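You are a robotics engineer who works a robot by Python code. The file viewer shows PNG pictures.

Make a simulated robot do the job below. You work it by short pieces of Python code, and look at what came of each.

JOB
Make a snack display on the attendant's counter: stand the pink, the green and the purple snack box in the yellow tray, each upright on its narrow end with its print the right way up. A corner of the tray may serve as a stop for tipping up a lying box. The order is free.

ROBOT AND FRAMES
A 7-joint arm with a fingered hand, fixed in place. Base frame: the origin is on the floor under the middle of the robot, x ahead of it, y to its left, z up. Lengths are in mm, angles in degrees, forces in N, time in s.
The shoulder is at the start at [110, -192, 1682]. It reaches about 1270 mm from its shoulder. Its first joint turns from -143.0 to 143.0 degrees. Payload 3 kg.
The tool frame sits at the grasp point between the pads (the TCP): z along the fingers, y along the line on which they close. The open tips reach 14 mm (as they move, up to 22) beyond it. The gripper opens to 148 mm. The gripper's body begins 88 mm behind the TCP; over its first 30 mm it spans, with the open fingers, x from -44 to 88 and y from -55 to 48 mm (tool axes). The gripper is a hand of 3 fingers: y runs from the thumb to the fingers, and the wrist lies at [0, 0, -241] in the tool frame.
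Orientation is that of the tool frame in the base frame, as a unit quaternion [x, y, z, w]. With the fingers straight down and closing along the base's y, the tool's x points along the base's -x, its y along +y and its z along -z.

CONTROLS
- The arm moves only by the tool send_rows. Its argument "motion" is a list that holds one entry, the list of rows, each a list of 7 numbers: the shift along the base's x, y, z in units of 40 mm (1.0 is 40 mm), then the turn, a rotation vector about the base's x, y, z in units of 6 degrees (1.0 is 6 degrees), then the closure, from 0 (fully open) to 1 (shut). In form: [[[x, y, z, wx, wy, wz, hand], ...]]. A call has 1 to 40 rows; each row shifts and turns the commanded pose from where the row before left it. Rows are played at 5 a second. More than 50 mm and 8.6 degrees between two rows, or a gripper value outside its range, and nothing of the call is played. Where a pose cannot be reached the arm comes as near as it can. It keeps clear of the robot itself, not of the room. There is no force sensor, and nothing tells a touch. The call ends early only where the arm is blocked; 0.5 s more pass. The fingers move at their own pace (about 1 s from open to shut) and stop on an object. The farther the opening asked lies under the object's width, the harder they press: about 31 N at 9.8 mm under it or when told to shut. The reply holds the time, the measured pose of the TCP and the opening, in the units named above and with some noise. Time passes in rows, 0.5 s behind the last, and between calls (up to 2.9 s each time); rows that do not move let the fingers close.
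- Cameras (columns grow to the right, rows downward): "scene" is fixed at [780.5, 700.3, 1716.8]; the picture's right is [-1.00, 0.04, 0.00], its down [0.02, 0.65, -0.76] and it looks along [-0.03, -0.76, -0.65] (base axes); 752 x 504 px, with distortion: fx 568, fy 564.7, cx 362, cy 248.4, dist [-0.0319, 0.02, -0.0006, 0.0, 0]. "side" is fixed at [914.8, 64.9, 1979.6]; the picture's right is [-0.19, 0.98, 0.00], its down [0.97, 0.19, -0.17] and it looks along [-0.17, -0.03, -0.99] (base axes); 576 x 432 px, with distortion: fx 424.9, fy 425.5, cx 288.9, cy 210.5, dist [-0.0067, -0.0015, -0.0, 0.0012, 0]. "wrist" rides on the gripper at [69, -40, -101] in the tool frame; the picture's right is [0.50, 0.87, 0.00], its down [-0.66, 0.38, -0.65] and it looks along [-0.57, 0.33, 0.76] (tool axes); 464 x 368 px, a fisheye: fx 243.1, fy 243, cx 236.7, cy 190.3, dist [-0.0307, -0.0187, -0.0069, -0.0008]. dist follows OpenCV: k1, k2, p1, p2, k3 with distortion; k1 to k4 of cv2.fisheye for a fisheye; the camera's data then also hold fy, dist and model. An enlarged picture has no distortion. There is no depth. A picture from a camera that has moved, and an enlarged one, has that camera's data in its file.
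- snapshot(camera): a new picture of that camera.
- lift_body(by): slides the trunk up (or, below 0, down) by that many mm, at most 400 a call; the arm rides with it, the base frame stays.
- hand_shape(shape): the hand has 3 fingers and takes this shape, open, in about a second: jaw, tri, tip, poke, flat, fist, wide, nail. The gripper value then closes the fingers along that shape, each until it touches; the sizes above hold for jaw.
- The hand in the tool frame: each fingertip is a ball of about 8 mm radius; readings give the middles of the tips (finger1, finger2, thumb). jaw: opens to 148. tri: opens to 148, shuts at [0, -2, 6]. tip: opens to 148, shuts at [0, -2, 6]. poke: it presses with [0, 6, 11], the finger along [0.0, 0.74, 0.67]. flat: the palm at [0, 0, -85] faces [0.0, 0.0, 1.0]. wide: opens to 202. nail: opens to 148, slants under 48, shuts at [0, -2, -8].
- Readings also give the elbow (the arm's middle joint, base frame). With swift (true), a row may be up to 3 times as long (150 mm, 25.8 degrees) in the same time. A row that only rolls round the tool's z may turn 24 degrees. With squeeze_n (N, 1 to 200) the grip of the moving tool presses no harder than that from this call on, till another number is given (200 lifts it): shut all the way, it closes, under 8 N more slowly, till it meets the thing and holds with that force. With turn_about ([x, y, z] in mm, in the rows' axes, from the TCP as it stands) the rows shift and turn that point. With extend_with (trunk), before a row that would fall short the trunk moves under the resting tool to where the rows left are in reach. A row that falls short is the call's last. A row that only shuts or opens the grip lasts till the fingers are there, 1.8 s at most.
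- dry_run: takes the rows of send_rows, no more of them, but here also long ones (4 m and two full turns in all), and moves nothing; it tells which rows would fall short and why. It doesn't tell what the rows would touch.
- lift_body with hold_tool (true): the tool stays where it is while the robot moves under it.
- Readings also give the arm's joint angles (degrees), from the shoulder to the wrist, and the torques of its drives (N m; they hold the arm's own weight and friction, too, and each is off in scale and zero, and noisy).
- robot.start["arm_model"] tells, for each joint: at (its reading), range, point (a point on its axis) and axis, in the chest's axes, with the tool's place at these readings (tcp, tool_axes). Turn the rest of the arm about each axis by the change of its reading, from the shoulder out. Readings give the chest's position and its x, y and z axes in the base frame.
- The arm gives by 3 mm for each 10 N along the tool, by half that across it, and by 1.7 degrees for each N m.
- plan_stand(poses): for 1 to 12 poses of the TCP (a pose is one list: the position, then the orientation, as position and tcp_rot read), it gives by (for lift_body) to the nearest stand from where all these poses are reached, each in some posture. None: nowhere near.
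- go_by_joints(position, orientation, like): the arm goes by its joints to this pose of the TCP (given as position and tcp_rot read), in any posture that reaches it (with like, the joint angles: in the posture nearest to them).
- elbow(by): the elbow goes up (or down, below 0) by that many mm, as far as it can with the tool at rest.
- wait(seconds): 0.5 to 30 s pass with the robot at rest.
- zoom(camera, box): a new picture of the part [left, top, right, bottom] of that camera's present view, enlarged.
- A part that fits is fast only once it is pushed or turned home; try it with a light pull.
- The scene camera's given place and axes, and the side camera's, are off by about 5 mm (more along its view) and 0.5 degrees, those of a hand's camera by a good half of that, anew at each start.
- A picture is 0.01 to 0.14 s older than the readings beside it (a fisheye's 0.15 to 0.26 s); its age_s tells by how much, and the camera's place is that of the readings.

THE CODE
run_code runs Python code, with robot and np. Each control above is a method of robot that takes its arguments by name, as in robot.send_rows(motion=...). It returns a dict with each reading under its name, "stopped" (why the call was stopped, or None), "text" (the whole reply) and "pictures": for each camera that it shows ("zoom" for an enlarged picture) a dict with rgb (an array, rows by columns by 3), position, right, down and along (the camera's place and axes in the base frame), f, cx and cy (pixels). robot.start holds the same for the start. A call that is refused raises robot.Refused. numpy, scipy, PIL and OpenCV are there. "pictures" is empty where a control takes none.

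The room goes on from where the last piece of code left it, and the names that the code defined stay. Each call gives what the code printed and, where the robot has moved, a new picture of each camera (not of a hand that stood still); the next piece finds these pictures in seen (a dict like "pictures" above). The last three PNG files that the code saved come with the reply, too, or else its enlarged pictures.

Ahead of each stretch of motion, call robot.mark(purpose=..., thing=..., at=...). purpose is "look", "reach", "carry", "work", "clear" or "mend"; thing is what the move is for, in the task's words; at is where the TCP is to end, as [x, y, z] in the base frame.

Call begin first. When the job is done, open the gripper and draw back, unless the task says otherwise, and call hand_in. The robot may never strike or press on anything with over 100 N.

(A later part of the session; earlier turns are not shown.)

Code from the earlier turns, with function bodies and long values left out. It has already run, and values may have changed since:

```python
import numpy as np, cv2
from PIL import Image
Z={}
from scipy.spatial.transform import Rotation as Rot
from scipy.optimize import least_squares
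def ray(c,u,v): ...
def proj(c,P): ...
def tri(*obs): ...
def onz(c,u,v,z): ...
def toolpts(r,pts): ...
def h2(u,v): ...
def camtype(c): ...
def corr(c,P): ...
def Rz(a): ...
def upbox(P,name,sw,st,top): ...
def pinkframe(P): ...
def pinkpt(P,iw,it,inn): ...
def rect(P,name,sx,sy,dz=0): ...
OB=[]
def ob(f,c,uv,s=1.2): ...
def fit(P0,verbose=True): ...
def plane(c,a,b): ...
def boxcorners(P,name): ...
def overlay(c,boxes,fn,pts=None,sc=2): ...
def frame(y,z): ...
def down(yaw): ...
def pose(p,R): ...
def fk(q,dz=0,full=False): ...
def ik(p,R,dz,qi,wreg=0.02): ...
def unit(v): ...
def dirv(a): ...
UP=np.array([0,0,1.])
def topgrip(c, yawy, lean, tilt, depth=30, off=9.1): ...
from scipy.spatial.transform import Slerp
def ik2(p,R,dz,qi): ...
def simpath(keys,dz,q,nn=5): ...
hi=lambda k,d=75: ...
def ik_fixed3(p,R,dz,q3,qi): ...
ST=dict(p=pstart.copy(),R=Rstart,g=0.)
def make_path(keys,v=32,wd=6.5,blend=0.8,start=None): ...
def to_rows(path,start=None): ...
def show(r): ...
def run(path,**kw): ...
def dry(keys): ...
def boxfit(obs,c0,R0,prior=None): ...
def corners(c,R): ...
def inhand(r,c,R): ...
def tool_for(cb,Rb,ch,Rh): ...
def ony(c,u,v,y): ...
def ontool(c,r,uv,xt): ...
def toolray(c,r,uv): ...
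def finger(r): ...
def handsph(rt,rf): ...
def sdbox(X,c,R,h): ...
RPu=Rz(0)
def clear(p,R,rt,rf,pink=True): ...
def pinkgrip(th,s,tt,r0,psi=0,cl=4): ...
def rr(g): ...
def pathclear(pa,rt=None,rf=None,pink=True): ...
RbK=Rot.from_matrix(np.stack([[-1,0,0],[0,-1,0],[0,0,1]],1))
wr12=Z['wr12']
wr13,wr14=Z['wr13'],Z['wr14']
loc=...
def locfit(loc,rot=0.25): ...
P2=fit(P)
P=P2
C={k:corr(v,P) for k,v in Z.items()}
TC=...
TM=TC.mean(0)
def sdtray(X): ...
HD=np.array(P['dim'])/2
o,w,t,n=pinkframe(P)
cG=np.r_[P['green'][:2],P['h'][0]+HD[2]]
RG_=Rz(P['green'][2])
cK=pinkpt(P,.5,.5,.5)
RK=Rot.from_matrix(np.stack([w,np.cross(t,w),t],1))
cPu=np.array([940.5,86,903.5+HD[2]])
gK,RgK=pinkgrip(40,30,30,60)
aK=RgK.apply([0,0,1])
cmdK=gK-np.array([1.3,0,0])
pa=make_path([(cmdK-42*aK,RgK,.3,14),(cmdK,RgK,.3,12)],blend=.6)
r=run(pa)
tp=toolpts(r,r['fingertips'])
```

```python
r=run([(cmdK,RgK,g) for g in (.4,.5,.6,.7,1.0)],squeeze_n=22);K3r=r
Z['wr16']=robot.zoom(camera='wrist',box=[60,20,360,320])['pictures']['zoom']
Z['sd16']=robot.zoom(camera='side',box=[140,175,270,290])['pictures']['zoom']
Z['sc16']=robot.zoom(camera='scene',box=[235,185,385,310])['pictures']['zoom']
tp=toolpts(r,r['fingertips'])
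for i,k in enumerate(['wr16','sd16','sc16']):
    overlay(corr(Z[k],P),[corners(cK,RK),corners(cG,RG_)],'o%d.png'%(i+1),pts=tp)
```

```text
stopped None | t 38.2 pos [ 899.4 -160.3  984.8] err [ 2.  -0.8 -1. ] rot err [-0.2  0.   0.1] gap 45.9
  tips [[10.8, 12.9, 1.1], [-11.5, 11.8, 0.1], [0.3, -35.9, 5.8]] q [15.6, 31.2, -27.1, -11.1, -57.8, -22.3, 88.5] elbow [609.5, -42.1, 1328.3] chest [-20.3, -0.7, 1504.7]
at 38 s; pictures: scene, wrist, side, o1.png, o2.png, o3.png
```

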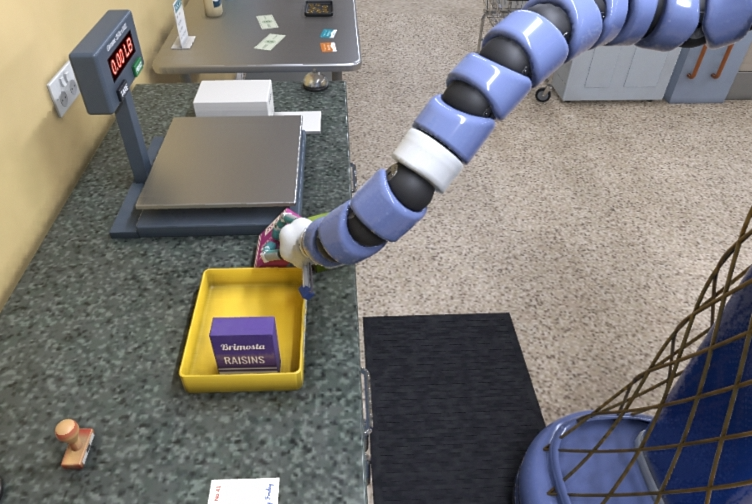

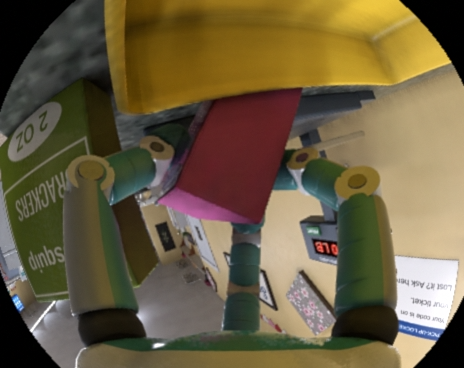

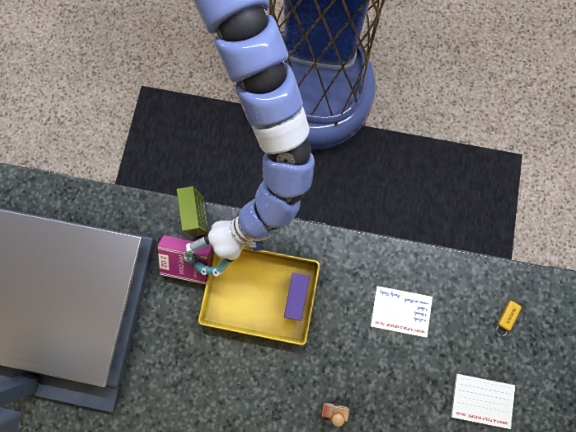

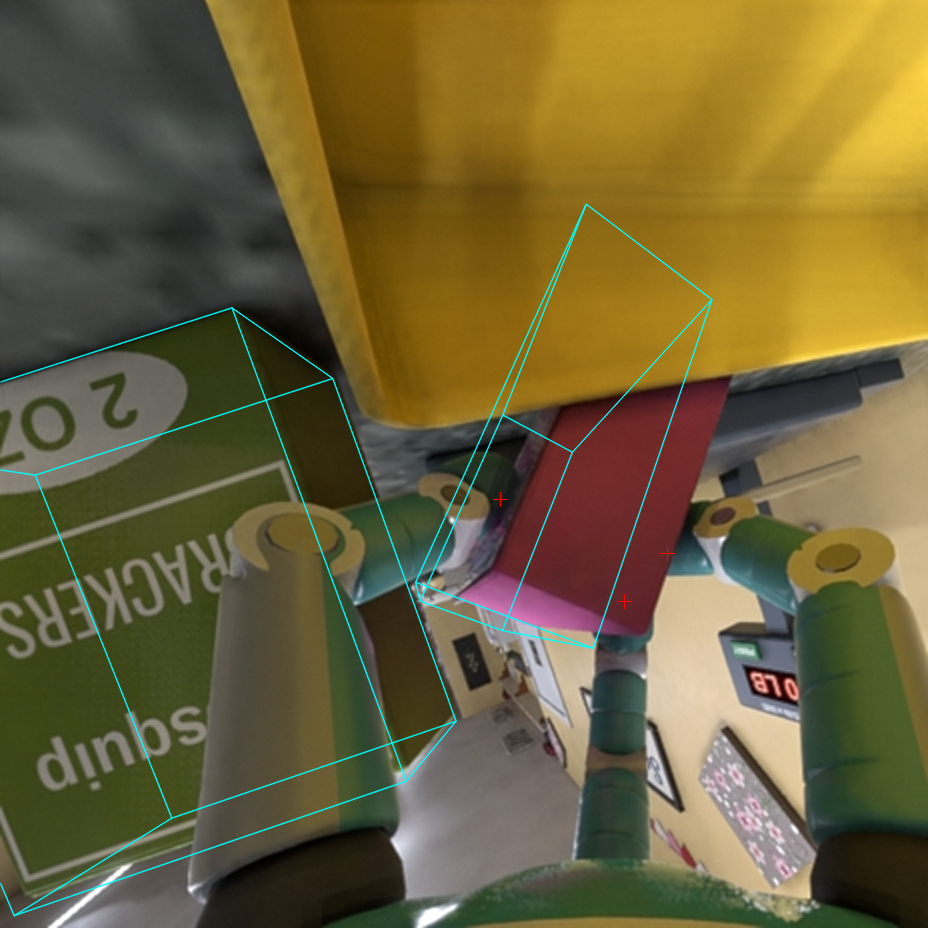

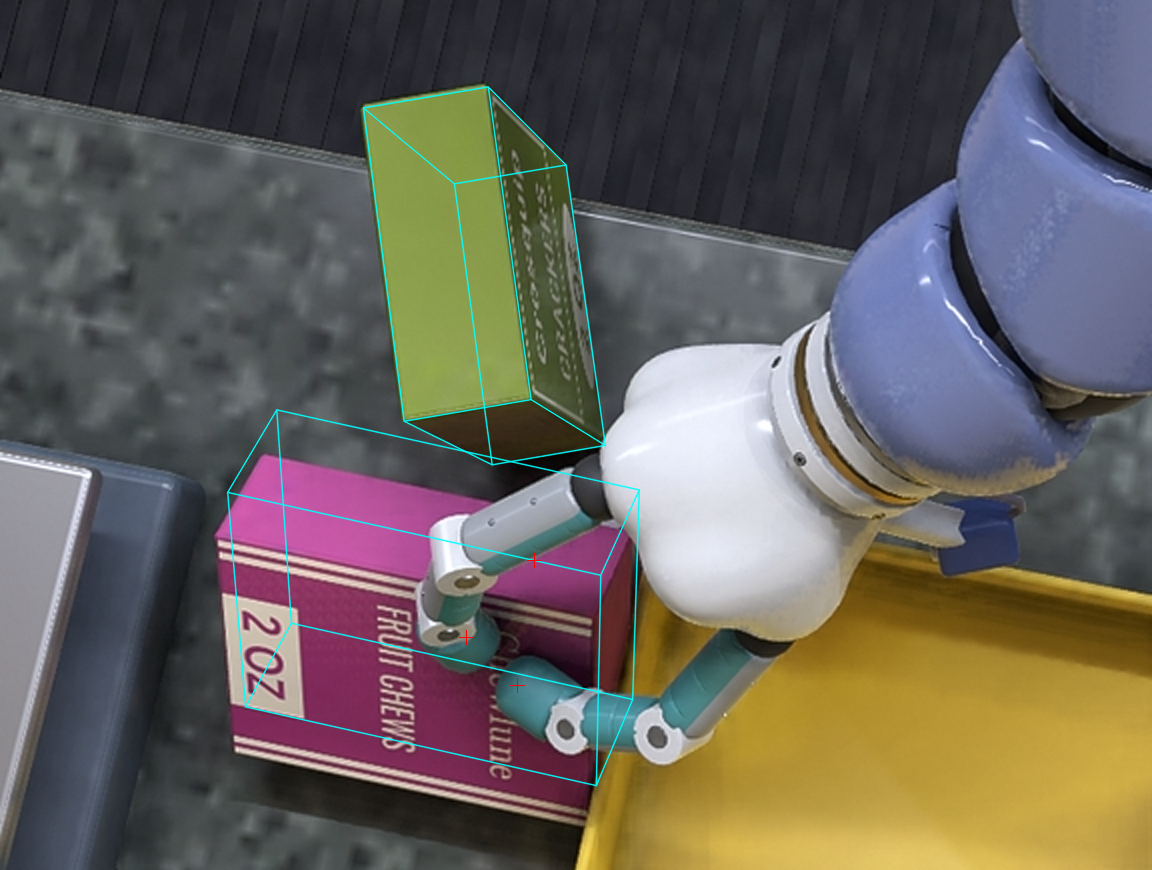

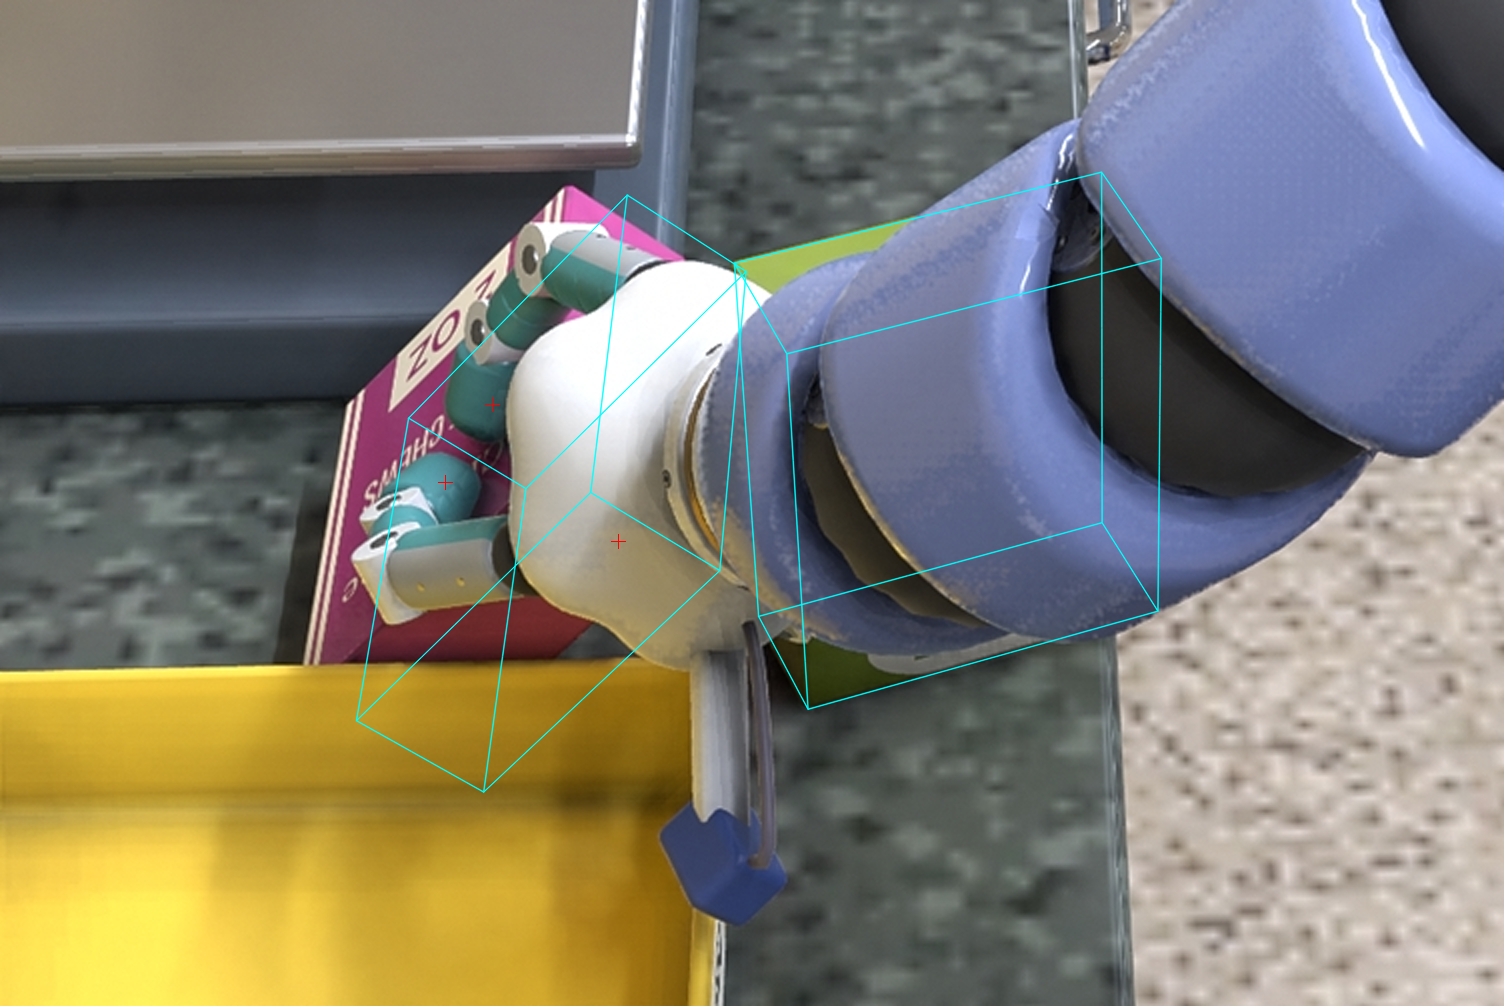

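```python
sd16,sc16,wr16=Z['sd16'],Z['sc16'],Z['wr16']
print(np.linalg.det(RK.as_matrix()),RK.as_matrix().T)
obs=[(sd16,i,np.array(h2(*u)),1.0) for i,u in [((1,-1,-1),(265,455)),((1,1,-1),(217,536)),((-1,1,-1),(234,752))]]
obs+=[(sc16,i,np.array(h2(*u)),1.0) for i,u in [((1,1,-1),(568,185)),((-1,1,-1),(346,404))]]
obs+=[(wr16,i,np.array(h2(*u)),1.5) for i,u in [((1,-1,1),(496,570)),((1,1,1),(652,636)),((1,-1,-1),(462,596))]]
c,R=boxfit(obs,cK,RK);print(c-cK,np.degrees((R*RK.inv()).as_rotvec()));print(corners(c,R))
chK,RhK=inhand(K3r,c,R);print(chK,np.round(RhK.as_matrix().T,3).tolist())
tgtK=np.array([941,0,903.5+HD[2]])
plK,RplK=tool_for(tgtK,RbK,chK,RhK);print(plK,RplK.as_matrix().T)
g_=np.linspace(-1,1,7);BP=np.array([[i,j,k] for i in g_ for j in (-1,0,1) for k in g_ if max(abs(i),abs(j),abs(k))==1])*HD
def carryclear(pa,ch,Rh,others):
    best={}
    for i,(p,R,g) in enumerate(pa):
        X=p+R.apply(ch)+(R*Rh).apply(BP)
        ds={k:sdbox(X,cc,RR,HD).min() for k,(cc,RR) in others.items()}
        ds['tray']=sdtray(X).min();ds['scale']=min(sdbox(X,np.array([1050,-500,940.]),Rz(0),np.array([180,202,42.])).min(),sdbox(X,np.array([1050,-500,912.]),Rz(0),np.array([182,217,14.])).min())
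        for k,v in ds.items():
            if k not in best or v<best[k][0]: best[k]=(round(float(v),1),i)
    return best
sl=Slerp([0,1],Rot.concatenate([RgK,RplK]))
keysK=[(cmdK+[6,-2,30],RgK,1.,14),(cmdK+[14,0,88],sl(0.03),1.,24),(plK+[0,0,85],RplK,1.,30,6),(plK+[0,0,58],RplK,1.,18)]
pa=make_path(keysK);print(len(pa),carryclear(pa,chK,RhK,{'green':(cG,RG_),'purple':(cPu,RPu)}),pathclear(pa,36,17,False))
print(carryclear(pa[8:],chK,RhK,{'green':(cG,RG_),'purple':(cPu,RPu)}))
print(robot.dry_run(motion=[to_rows(pa+make_path([(plK,RplK,1.)],start=pa[-1]))[:40]])['text'])
```

```text
0.9999999999999993 [[-0.6  0.   0.8]
 [ 0.8 -0.   0.6]
 [ 0.   1.   0. ]]
res [[0.2, -0.1], [-0.0, 1.0], [-1.4, 1.0], [0.3, 0.2], [0.5, 0.4], [-0.7, 0.0], [0.7, 0.4], [-1.8, 0.8]]
[15.   1.2  4.1] [-0.9 -0.9  0.2]
[[ 924.4 -251.1  905.9]
 [ 927.2 -133.3  904.1]
 [ 953.4 -251.4  931.4]
 [ 956.2 -133.6  929.7]
 [ 859.5 -248.4  979.4]
 [ 862.3 -130.6  977.7]
 [ 888.5 -248.7 1005. ]
 [ 891.3 -130.9 1003.2]]
[ -4.6 -12.7  41.8] [[-0.638, -0.016, -0.77], [-0.003, 1.0, -0.019], [0.77, -0.009, -0.638]]
[911.9 -13.4 992.5] [[ 0.6  0.   0.8]
 [ 0.  -1.  -0. ]
 [ 0.8  0.  -0.6]]
26 {'green': (17.2, 0), 'purple': (47.4, 25), 'tray': (1.5, 0), 'scale': (31.9, 2)} {'green': (16.9, 'th7', 0), 'tray': (14.6, 'th8', 0), 'purple': (40.9, 'th15', 25)}
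{'green': (22.3, 2), 'purple': (47.4, 17), 'tray': (13.1, 5), 'scale': (84.0, 0)}
would fall short: row 9, 10, 11, 12, 13, 14, 15, 16, 17, 18, 19, 20, 21, 22 (row 9: joint 2, 3 at its end (1 is at the shoulder); short by 9.0 mm and 6.0 degrees; another posture of the arm reaches the last pose; with extend_with the robot looks for a place from which the rows are in reach)
fingertips at the last pose, as now bent (base frame): [[921.0, -26.0, 999.0], [907.0, -26.0, 982.0], [917.0, 23.0, 988.0]]
at 38 s; pictures: scene, wrist, side
```

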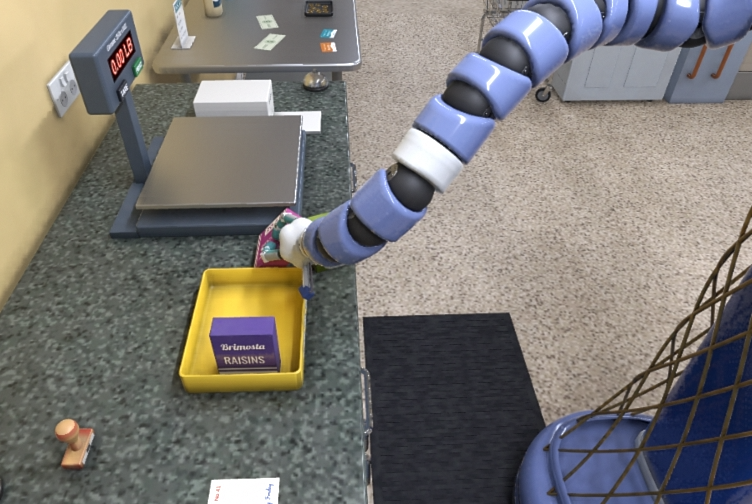

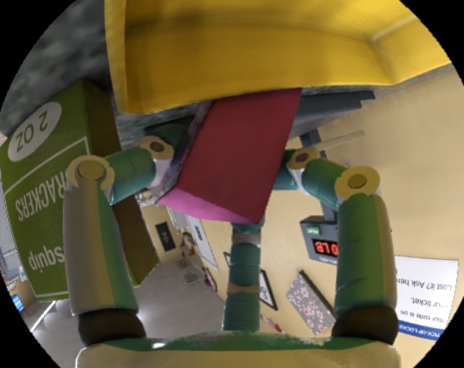

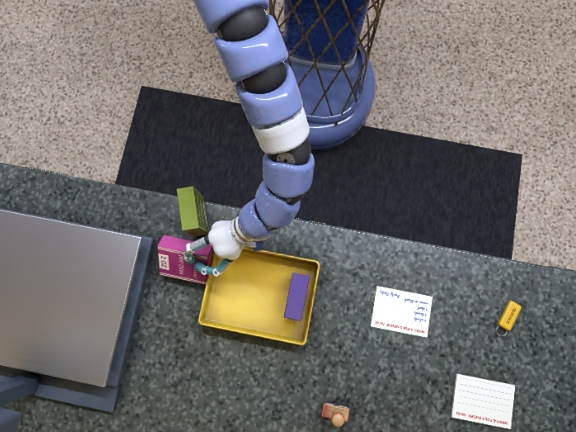

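```python
def tryk(name,keys,dz=0):
    ks=[(k[0]-[0,0,dz],k[1],1.) for k in keys]
    print(name,'|',robot.dry_run(motion=[to_rows(ks)])['text'].split('\n')[0][:230])
lift=(cmdK+[14,0,85],RgK,1.)
fin=[(plK+[0,0,80],RplK,1.),(plK,RplK,1.)]
tryk('direct',[lift]+fin)
for tilt in (15,30):
  for yaw in (-45,-65):
    Rm=frame(dirv(yaw),-UP*np.cos(np.radians(tilt))+dirv(yaw+90)*np.sin(np.radians(tilt)))
    tryk('via down %d %d'%(tilt,yaw),[lift,(np.array([925,-80,1095.]),Rm,1.)]+fin)
for dz in (40,80): tryk('trunk+%d'%dz,[lift]+fin,dz)
tryk('out',[(cmdK+[50,0,85],RgK,1.),(plK+[40,0,80],RplK,1.),(plK,RplK,1.)])
tryk('move first',[lift,(np.array([930,-60,1070.]),sl(.2),1.)]+fin)
```

```text
direct | would fall short: row 2, 3 (row 2: joint 2, 3 at its end (1 is at the shoulder); short by 125.0 mm and 85.0 degrees; another posture of the arm reaches the last pose; with extend_with the robot looks for a place from which the row
via down 15 -45 | every row is in reach
via down 15 -65 | every row is in reach
via down 30 -45 | would fall short: row 2, 3, 4 (row 2: joint 2, 3 at its end (1 is at the shoulder); short by 71.0 mm and 65.0 degrees; another posture of the arm reaches the last pose; with extend_with the robot looks for a place from which the r
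via down 30 -65 | would fall short: row 2, 3, 4 (row 2: joint 2, 3 at its end (1 is at the shoulder); short by 64.0 mm and 62.0 degrees; another posture of the arm reaches the last pose; with extend_with the robot looks for a place from which the r
trunk+40 | would fall short: row 2, 3 (row 2: joint 2, 3 at its end (1 is at the shoulder); short by 97.0 mm and 66.0 degrees; another posture of the arm reaches the last pose; with extend_with the robot looks for a place from which the rows
trunk+80 | would fall short: row 2, 3 (row 2: joint 2, 3 at its end (1 is at the shoulder); short by 68.0 mm and 47.0 degrees; another posture of the arm reaches the last pose; with extend_with the robot looks for a place from which the rows
out | would fall short: row 2, 3 (row 2: joint 2, 3 at its end (1 is at the shoulder); short by 77.0 mm and 53.0 degrees; another posture of the arm reaches the last pose; with extend_with the robot looks for a place from which the rows
move first | would fall short: row 3, 4 (row 3: joint 2, 3 at its end (1 is at the shoulder); short by 37.0 mm and 59.0 degrees; another posture of the arm reaches the last pose; with extend_with the robot looks for a place from which the rows
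at 38 s; pictures: scene, wrist, side
```

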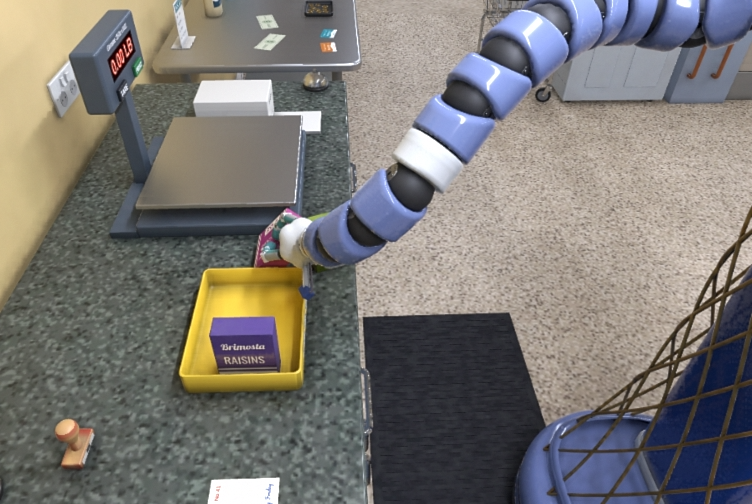

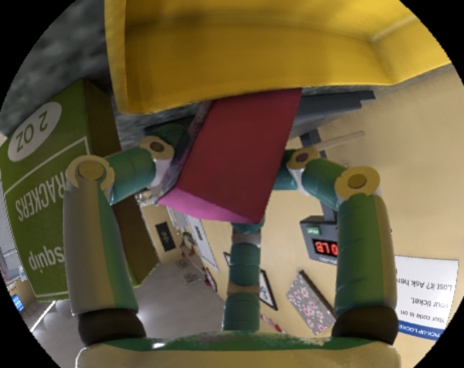

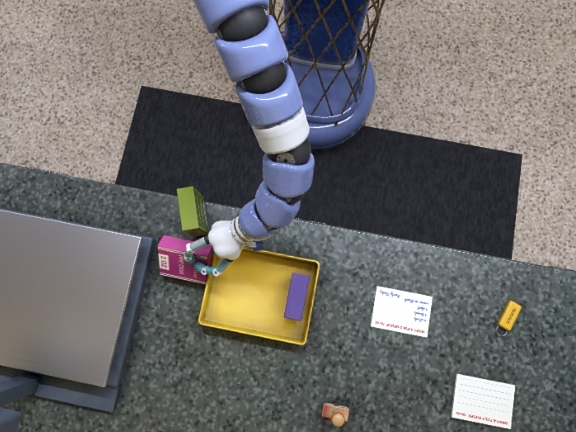

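```python
def mkK(tilt,yaw,pm,dz=0):
    Rm=frame(dirv(yaw),-UP*np.cos(np.radians(tilt))+dirv(yaw+90)*np.sin(np.radians(tilt)))
    s1=Slerp([0,1],Rot.concatenate([RgK,Rm]))
    ks=[(cmdK+[6,-3,30],RgK,1.,15),(cmdK+[14,-1,88],s1(0.1),1.,26),(np.array(pm,float)+[0,0,dz],Rm,1.,30,6.5),(plK+[0,0,78+dz],RplK,1.,30,6),(plK+[0,0,58],RplK,1.,16)]
    return make_path(ks)
for tilt,yaw,pm,dz in [(15,-65,[925,-70,1092],0),(20,-65,[925,-70,1092],0),(10,-65,[925,-70,1092],0),(15,-75,[925,-60,1092],0),(15,-65,[925,-70,1092],15),(15,-65,[910,-70,1092],0),(15,-55,[925,-70,1092],0)]:
    pa=mkK(tilt,yaw,pm,dz)
    print(tilt,yaw,pm,dz,len(pa),carryclear(pa[6:],chK,RhK,{'green':(cG,RG_),'purple':(cPu,RPu)}),pathclear(pa,36,17,False))
    print('    ',robot.dry_run(motion=[to_rows(pa+[(plK+[0,0,30],RplK,1.),(plK,RplK,1.)])])['text'].split('\n')[0][:200])
```

```text
15 -65 [925, -70, 1092] 0 27 {'green': (23.2, 4), 'purple': (47.4, 20), 'tray': (13.5, 5), 'scale': (64.5, 0)} {'green': (16.9, 'th7', 0), 'tray': (14.7, 'th8', 0), 'purple': (40.9, 'th15', 26)}
     every row is in reach
20 -65 [925, -70, 1092] 0 27 {'green': (22.5, 4), 'purple': (47.4, 20), 'tray': (14.6, 5), 'scale': (64.0, 0)} {'green': (16.9, 'th7', 0), 'tray': (14.6, 'th8', 0), 'purple': (40.9, 'th15', 26)}
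     would fall short: row 18, 19, 20, 21, 22, 23, 24 (row 18: joint 2, 3 at its end (1 is at the shoulder); short by 8.0 mm and 5.0 degrees; another posture of the arm reaches the last pose; with extend_w
10 -65 [925, -70, 1092] 0 28 {'green': (24.1, 3), 'purple': (47.4, 21), 'tray': (14.9, 6), 'scale': (62.6, 0)} {'green': (16.9, 'th7', 0), 'tray': (14.6, 'th8', 0), 'purple': (40.9, 'th15', 27)}
     every row is in reach
15 -75 [925, -60, 1092] 0 27 {'green': (22.1, 4), 'purple': (47.4, 20), 'tray': (15.1, 5), 'scale': (63.7, 0)} {'green': (16.9, 'th7', 0), 'tray': (14.7, 'th8', 0), 'purple': (40.9, 'th15', 26)}
     every row is in reach
15 -65 [925, -70, 1092] 15 28 {'green': (27.4, 3), 'purple': (47.4, 21), 'tray': (21.6, 5), 'scale': (64.8, 0)} {'green': (16.9, 'th7', 0), 'tray': (14.7, 'th8', 0), 'purple': (40.9, 'th15', 27)}
     every row is in reach
15 -65 [910, -70, 1092] 0 27 {'green': (18.9, 5), 'purple': (47.4, 20), 'tray': (13.5, 5), 'scale': (64.5, 0)} {'green': (16.9, 'th7', 0), 'tray': (14.7, 'th8', 0), 'purple': (40.9, 'th15', 26)}
     every row is in reach
15 -55 [925, -70, 1092] 0 28 {'green': (25.6, 4), 'purple': (47.4, 21), 'tray': (13.1, 5), 'scale': (64.4, 0)} {'green': (16.9, 'th7', 0), 'tray': (14.6, 'th8', 0), 'purple': (40.9, 'th15', 27)}
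     every row is in reach
at 38 s; pictures: scene, wrist, side
```

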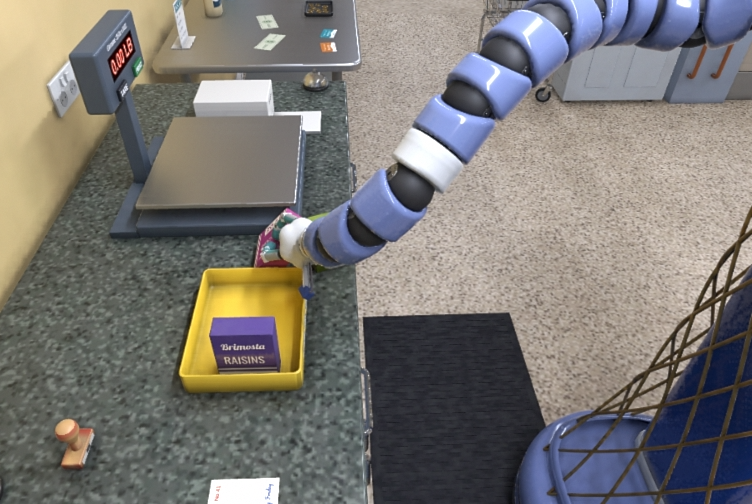

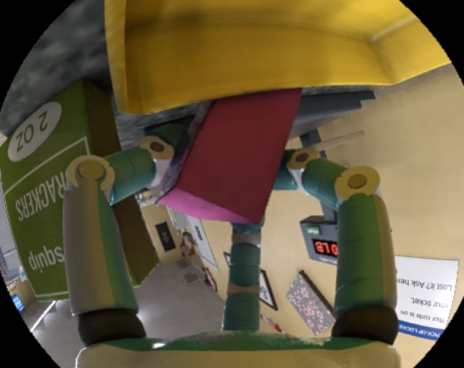

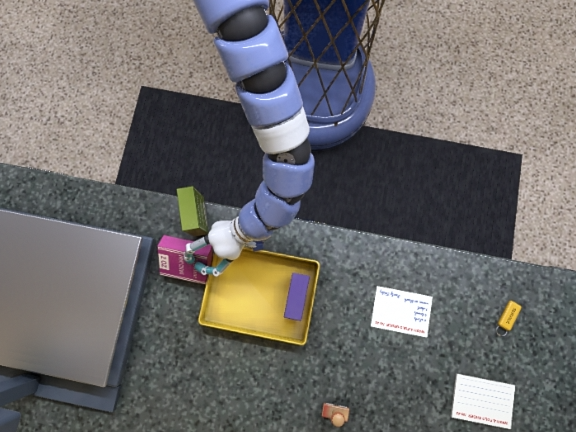

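```python
Rm=frame(dirv(-65),-UP*np.cos(np.radians(10))+dirv(25)*np.sin(np.radians(10)))
s1=Slerp([0,1],Rot.concatenate([RgK,Rm]))
ks=[(cmdK+[5,-5,26],RgK,1.,14),(cmdK+[14,-3,94],s1(0.1),1.,26),(np.array([925,-70,1102.]),Rm,1.,30,6.5),(plK+[0,0,84],RplK,1.,30,6),(plK+[0,0,55],RplK,1.,16)]
pa=make_path(ks)
txt=robot.dry_run(motion=[to_rows(pa+[(plK+[0,0,30],RplK,1.),(plK,RplK,1.)])])['text'];print(txt,len(pa),carryclear(pa[5:],chK,RhK,{'green':(cG,RG_),'purple':(cPu,RPu)}))
assert txt.startswith('every row')
robot.mark(purpose='carry',thing='pink snack box',at=[float(x) for x in plK])
r=run(pa);K4r=r
Z['wr17']=robot.zoom(camera='wrist',box=[60,20,360,320])['pictures']['zoom']
Z['sd17']=robot.zoom(camera='side',box=[195,220,335,350])['pictures']['zoom']
Z['sc17']=robot.zoom(camera='scene',box=[175,215,355,385])['pictures']['zoom']
Rt=Rot.from_quat(r['tcp_rot']);cb=np.array(r['position'])+Rt.apply(chK);Rb=Rt*RhK
for i,k in enumerate(['wr17','sd17','sc17']):
    overlay(corr(Z[k],P),[corners(cb,Rb),corners(cPu,RPu)],'o%d.png'%(i+1))
```

```text
every row is in reach
fingertips at the last pose, as now bent (base frame): [[921.0, -27.0, 1000.0], [907.0, -27.0, 983.0], [917.0, 22.0, 989.0]] 28 {'green': (27.9, 4), 'purple': (47.4, 22), 'tray': (23.6, 7), 'scale': (51.6, 0)}
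stopped None | t 45.8 pos [ 913.   -12.6 1047.2] err [ 1.1  0.8 -0.3] rot err [-0.3 -0.   0.1] gap 44.0
  tips [[8.3, 13.6, 0.4], [-6.5, 12.8, -0.2], [0.3, -35.9, 5.8]] q [13.7, 9.1, -31.6, 20.2, -54.2, -21.1, 84.2] elbow [454.5, 1.4, 1153.0] chest [-19.8, -1.1, 1477.4]
at 46 s; pictures: scene, wrist, side, o1.png, o2.png, o3.png
```

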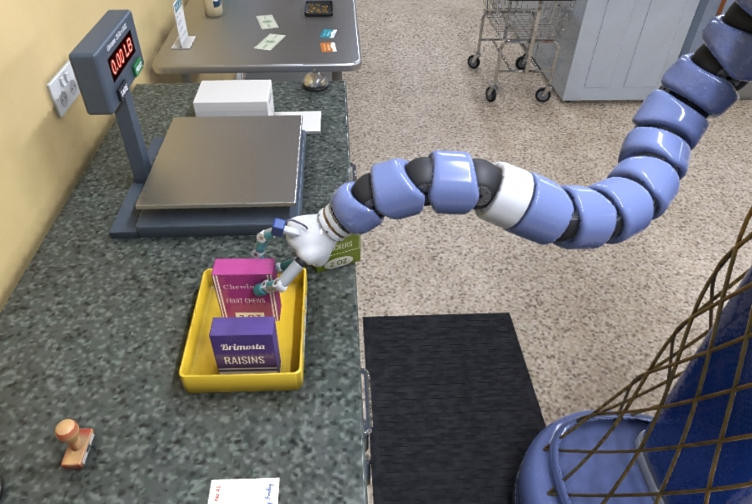

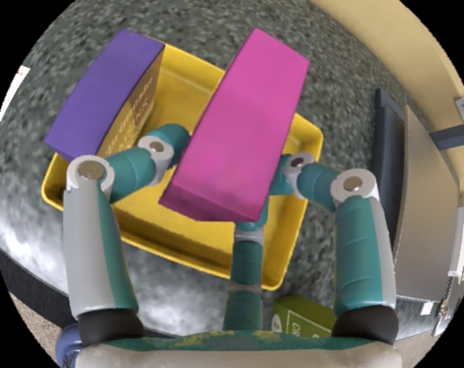

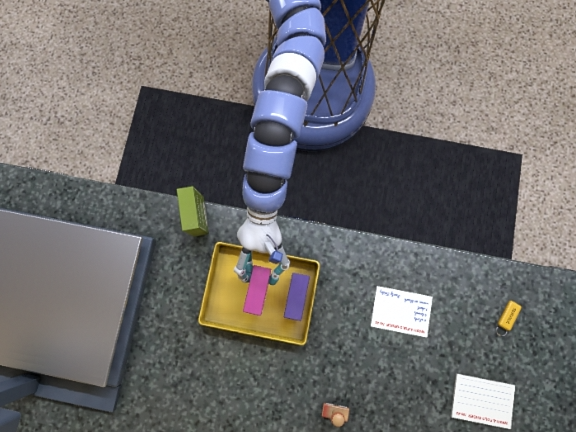

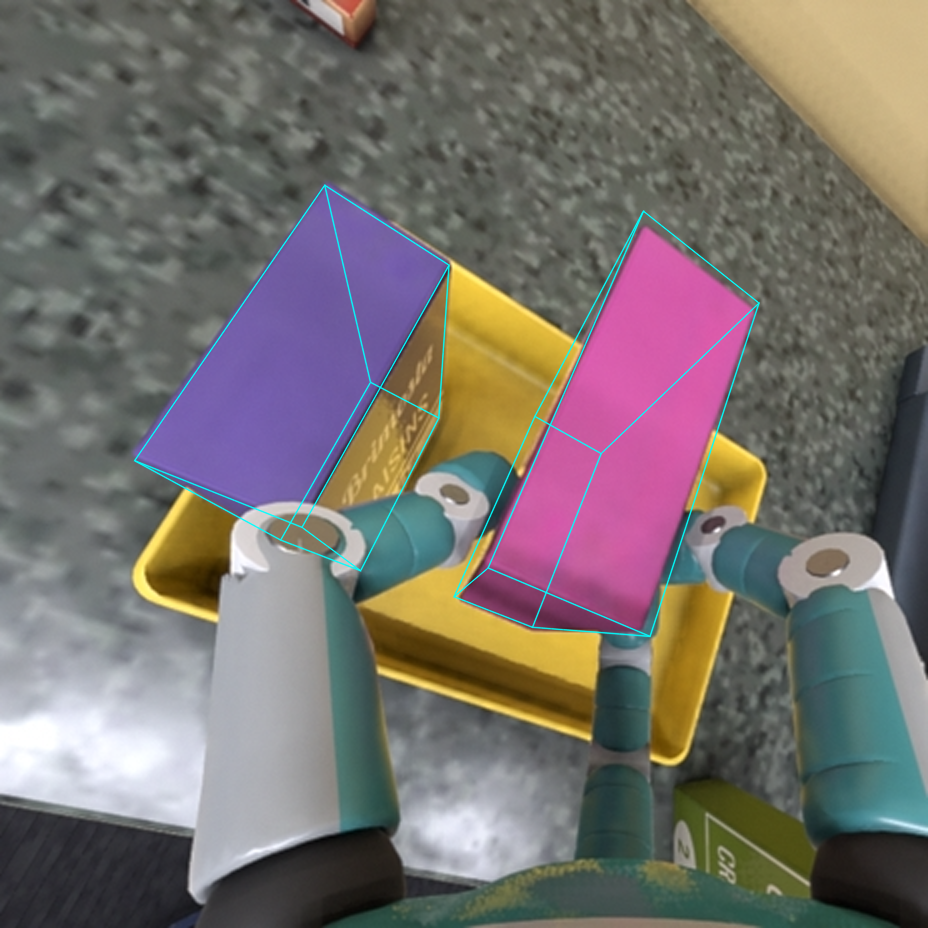

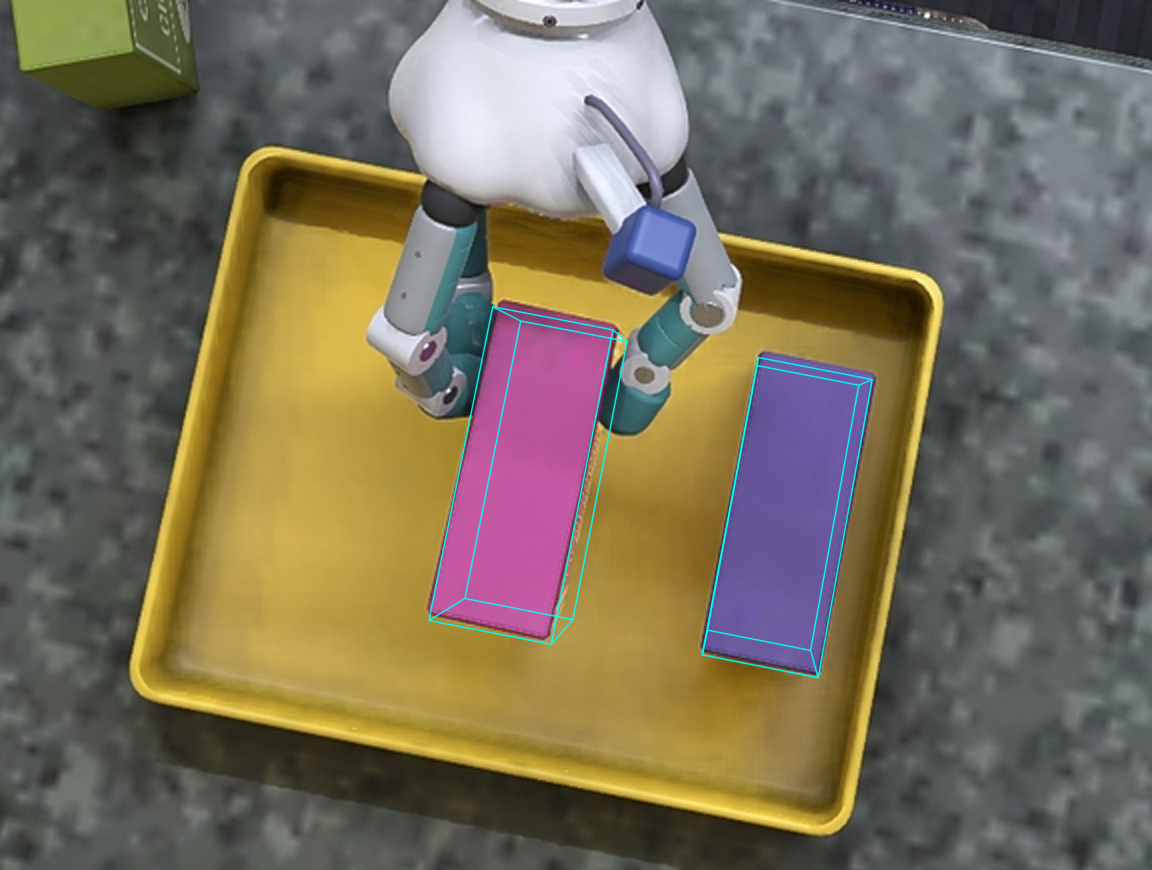

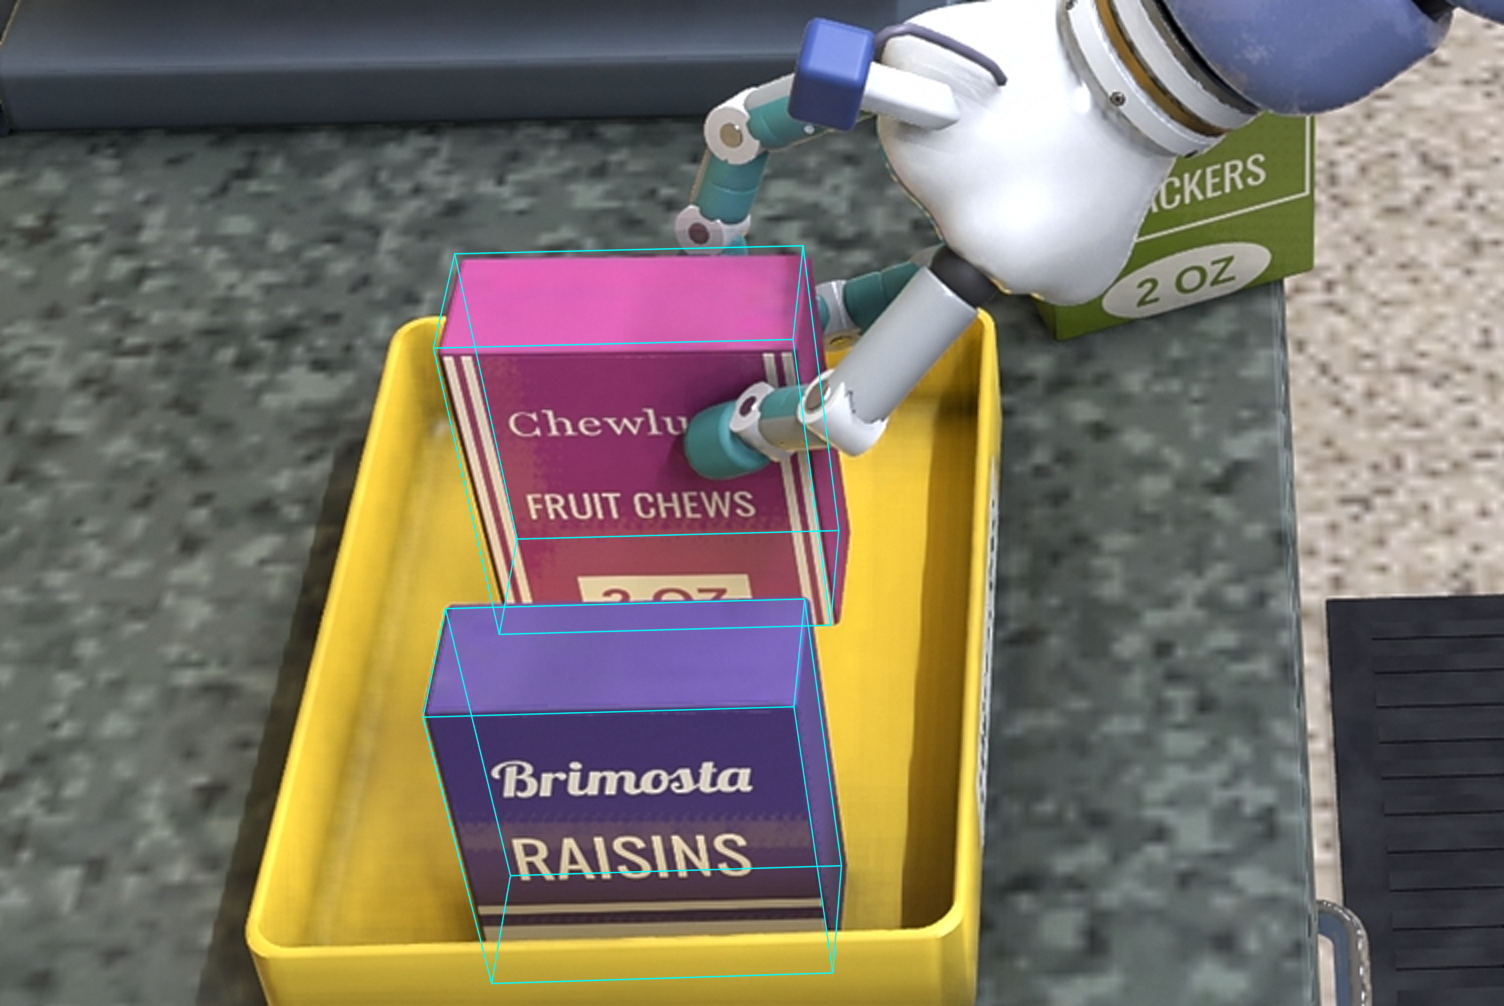

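```python
sd17,sc17,wr17=Z['sd17'],Z['sc17'],Z['wr17']
obs=[(sd17,i,np.array(h2(*u)),1.0) for i,u in [((1,1,1),(497,300)),((1,-1,1),(618,324)),((-1,1,1),(428,616)),((-1,-1,1),(550,640))]]
obs+=[(sc17,i,np.array(h2(*u)),1.0) for i,u in [((-1,1,1),(459,256)),((1,1,1),(809,253)),((-1,-1,1),(438,352)),((1,-1,1),(800,351)),((1,-1,-1),(839,626))]]
obs+=[(wr17,i,np.array(h2(*u)),1.5) for i,u in [((-1,-1,1),(644,222)),((-1,1,1),(758,304)),((1,-1,1),(490,566)),((1,1,1),(648,634)),((1,-1,-1),(458,598))]]
c,R=boxfit(obs,cb,Rb);print(c-cb,np.degrees((R*Rb.inv()).as_rotvec()));print(corners(c,R))
chK,RhK=inhand(K4r,c,R);print(chK)
tgtK=np.array([939.5,0,903.0+HD[2]])
plK,RplK=tool_for(tgtK,RbK,chK,RhK);plK=plK-[1,0.5,0];print(plK,np.degrees((RplK*ST['R'].inv()).as_rotvec()))
pa=make_path([(plK+[0,0,12],RplK,1.,16),(plK,RplK,1.,6)],blend=.6)
txt=robot.dry_run(motion=[to_rows(pa)])['text'];print(txt,pathclear(pa,36,17,False))
assert txt.startswith('every row')
robot.mark(purpose='carry',thing='pink snack box',at=[float(x) for x in plK])
r=run(pa);K5r=r;print(r['joint torques'],K4r['joint torques'])
Z['sc18']=robot.zoom(camera='scene',box=[175,225,355,395])['pictures']['zoom']
overlay(corr(Z['sc18'],P),[corners(tgtK,RbK),corners(cPu,RPu)],'o1.png')
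```

```text
res [[-0.4, 1.3], [-1.0, 1.6], [0.2, -0.6], [0.2, 0.1], [0.6, -0.3], [-0.6, -1.0], [-0.1, 0.1], [-1.8, -1.9], [-2.7, -0.6], [-1.6, -0.0], [-0.9, 2.1], [-3.3, 1.7], [-2.2, 2.0], [-0.3, 0.6]]
[-1.1 -1.2 -1.8] [-1.4 -0.1 -0.8]
[[ 990.4   16.5  956. ]
 [ 990.2   19.9 1073.8]
 [ 990.   -22.1  957.1]
 [ 989.7  -18.7 1074.9]
 [ 892.3   17.7  955.7]
 [ 892.1   21.1 1073.5]
 [ 891.8  -20.9  956.9]
 [ 891.6  -17.5 1074.6]]
[ -6.6 -11.4  42.1]
[910.7 -13.8 993.5] [1.4 0.1 0.8]
every row is in reach
fingertips at the last pose, as now bent (base frame): [[918.0, -27.0, 999.0], [908.0, -27.0, 987.0], [916.0, 22.0, 991.0]] {'green': (101.4, 'palm', 7), 'tray': (23.1, 'f25', 7), 'purple': (17.6, 'th5', 6)}
stopped None | t 47.5 pos [912.  -15.2 995.8] err [ 1.3 -1.4  2.3] rot err [-0.1 -0.3 -0.1] gap 44.0
  tips [[8.3, 13.6, 0.4], [-6.5, 12.8, -0.2], [0.3, -35.9, 5.8]] q [16.6, 7.9, -30.5, 19.0, -50.2, -19.0, 84.3] elbow [446.5, -10.6, 1127.2] chest [-20.2, -1.1, 1477.5]
[-0.64, 9.78, -7.34, 0.17, -0.27, -2.44, 0.2] [-0.84, 19.74, -9.26, 5.87, -0.3, 1.09, 0.2]
at 48 s; pictures: scene, wrist, side, o1.png
```

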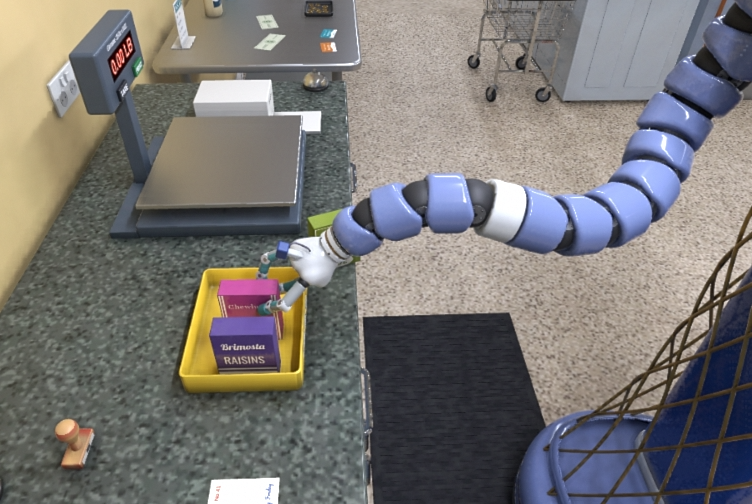

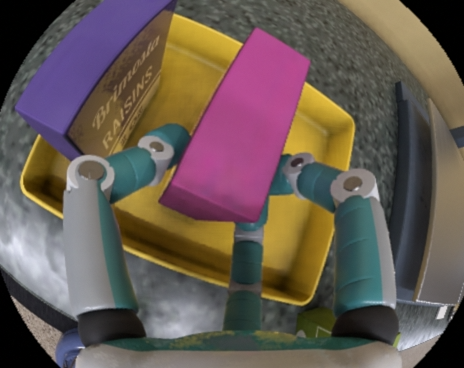

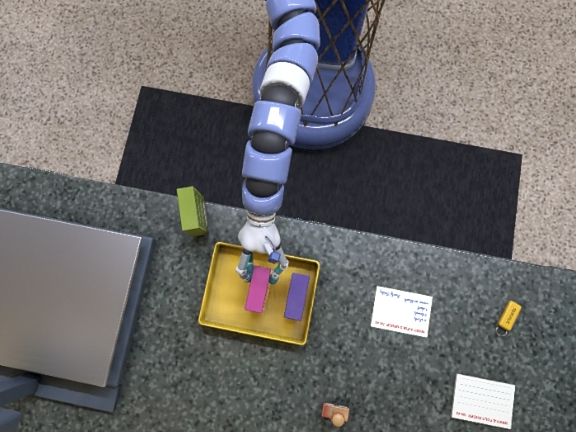

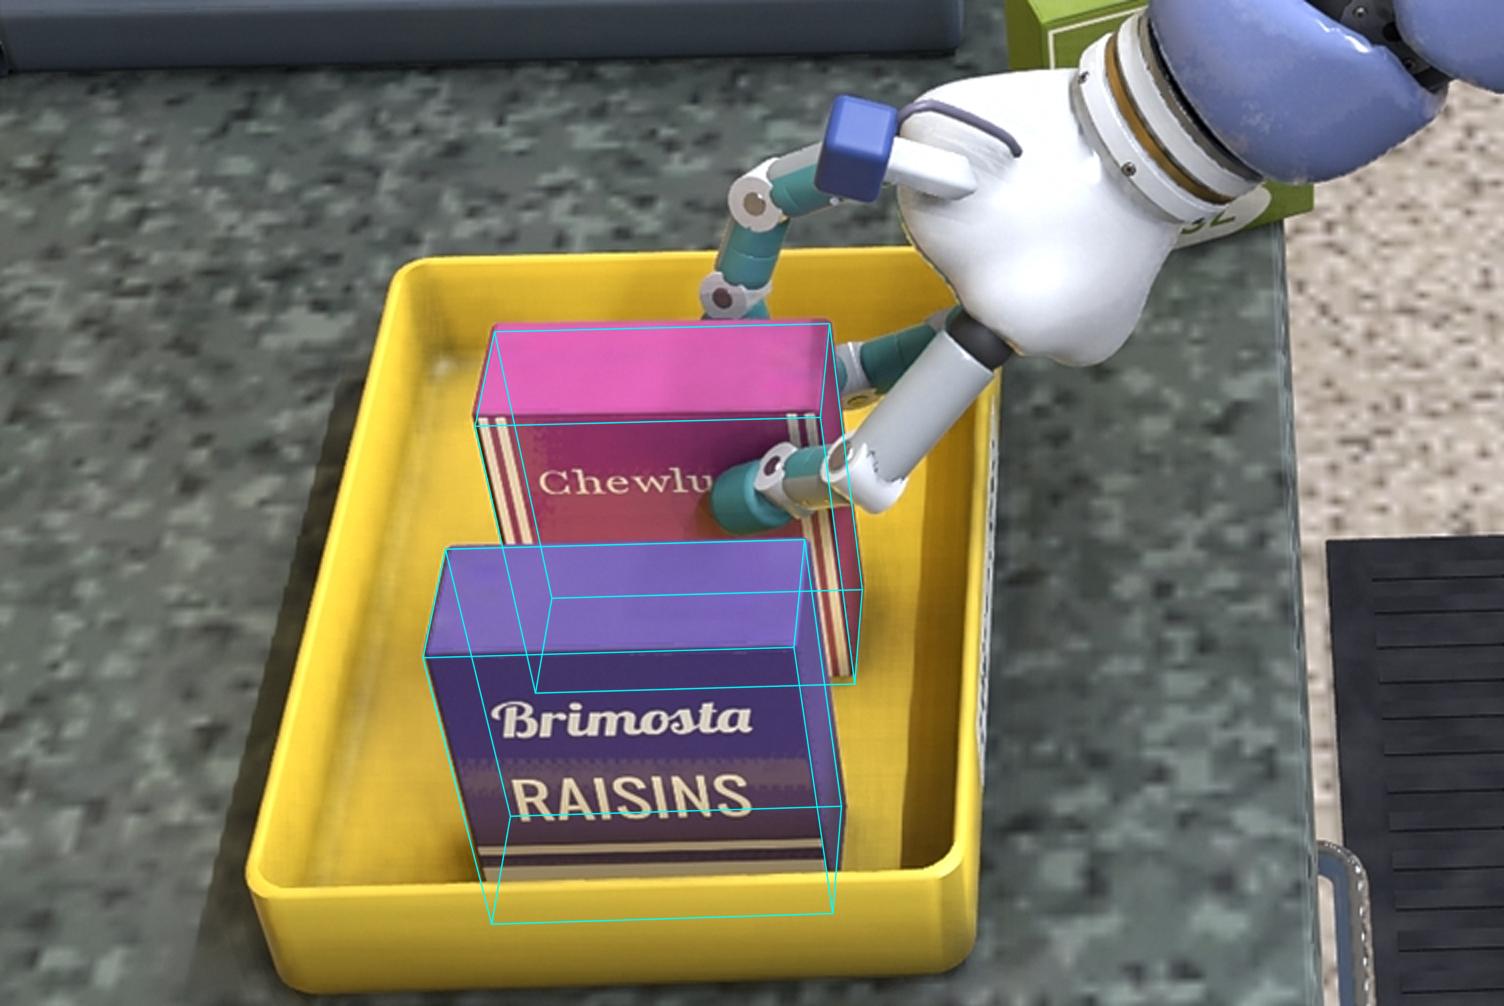

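```python
cKp=np.array([939.5,-1.5,903.5+HD[2]]);cK,RK=cKp,RbK
rel=plK+[0,0.8,2]
aP=RplK.apply([0,0,1])
def planG(tilt):
    gG,RgG=topgrip(P['green'],P['green'][2]-90,-1,tilt,depth=31,off=11)
    plG,RplG=topgrip([939.5,-86],-90,-1,tilt,depth=31,off=11);plG=plG+[0,0,3.5]
    return gG,RgG,plG,RplG
for tilt in (20,28,35):
    gG,RgG,plG,RplG=planG(tilt);aG=RgG.apply([0,0,1])
    back=rel-62*aP+[0,0,18]
    p_a=make_path([(back,RplK,.475,20)],start=(rel,RplK,.475),blend=.6)
    p_b=make_path([(np.array([815,-75,1085.]),Slerp([0,1],Rot.concatenate([RplK,RgG]))(.45),.4),(gG-78*aG+[0,0,8],RgG,.33),(gG-55*aG,RgG,.33,20)],start=p_a[-1])
    p_c=make_path([(gG,RgG,.33,20)],start=p_b[-1])
    print(tilt,gG,plG,pathclear(p_a),pathclear(p_b),pathclear(p_c))
    ks=[(rel,RplK,.475),p_a[-1]]+p_b[::2]+[(gG,RgG,.33),(gG+[0,0,85],RgG,1),(plG+[0,0,80],RplG,1),(plG,RplG,1),(plG+[-40,0,110],RplG,1)]
    print('   ',robot.dry_run(motion=[to_rows(ks)])['text'].split('\n')[0][:250])
```

```text
20 [ 793.1 -207.7  992.6] [937.4 -97.  996.1] {'green': (102.9, 'f25', 2), 'tray': (17.0, 'f28', 0), 'purple': (15.4, 'th7', 0), 'pink': (5.3, 'f215', 0)} {'green': (16.7, 'f215', 12), 'tray': (57.6, 'f215', 0), 'purple': (44.0, 'th15', 0), 'pink': (31.2, 'th15', 0)} {'green': (10.6, 'f115', 4), 'tray': (77.9, 'th15', 6), 'purple': (238.4, 'cam', 6), 'pink': (165.7, 'th15', 6)}
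    every row is in reach
28 [ 792.4 -208.   992.3] [936.7 -97.  995.8] {'green': (102.9, 'f25', 2), 'tray': (17.0, 'f28', 0), 'purple': (15.4, 'th7', 0), 'pink': (5.3, 'f215', 0)} {'green': (15.0, 'f215', 7), 'tray': (57.6, 'f215', 0), 'purple': (44.1, 'th15', 0), 'pink': (31.2, 'th15', 0)} {'green': (10.6, 'f215', 4), 'tray': (77.9, 'th15', 6), 'purple': (238.7, 'th15', 6), 'pink': (165.7, 'th15', 6)}
    every row is in reach
35 [ 791.8 -208.2  991.9] [936.1 -97.  995.4] {'green': (102.9, 'f25', 2), 'tray': (17.0, 'f28', 0), 'purple': (15.4, 'th7', 0), 'pink': (5.3, 'f215', 0)} {'green': (7.6, 'f215', 7), 'tray': (57.6, 'f215', 0), 'purple': (44.1, 'th15', 0), 'pink': (31.3, 'th15', 0)} {'green': (10.6, 'f215', 4), 'tray': (77.9, 'th15', 6), 'purple': (238.7, 'th15', 6), 'pink': (165.7, 'th15', 6)}
    every row is in reach
at 48 s; pictures: scene, wrist, side
```

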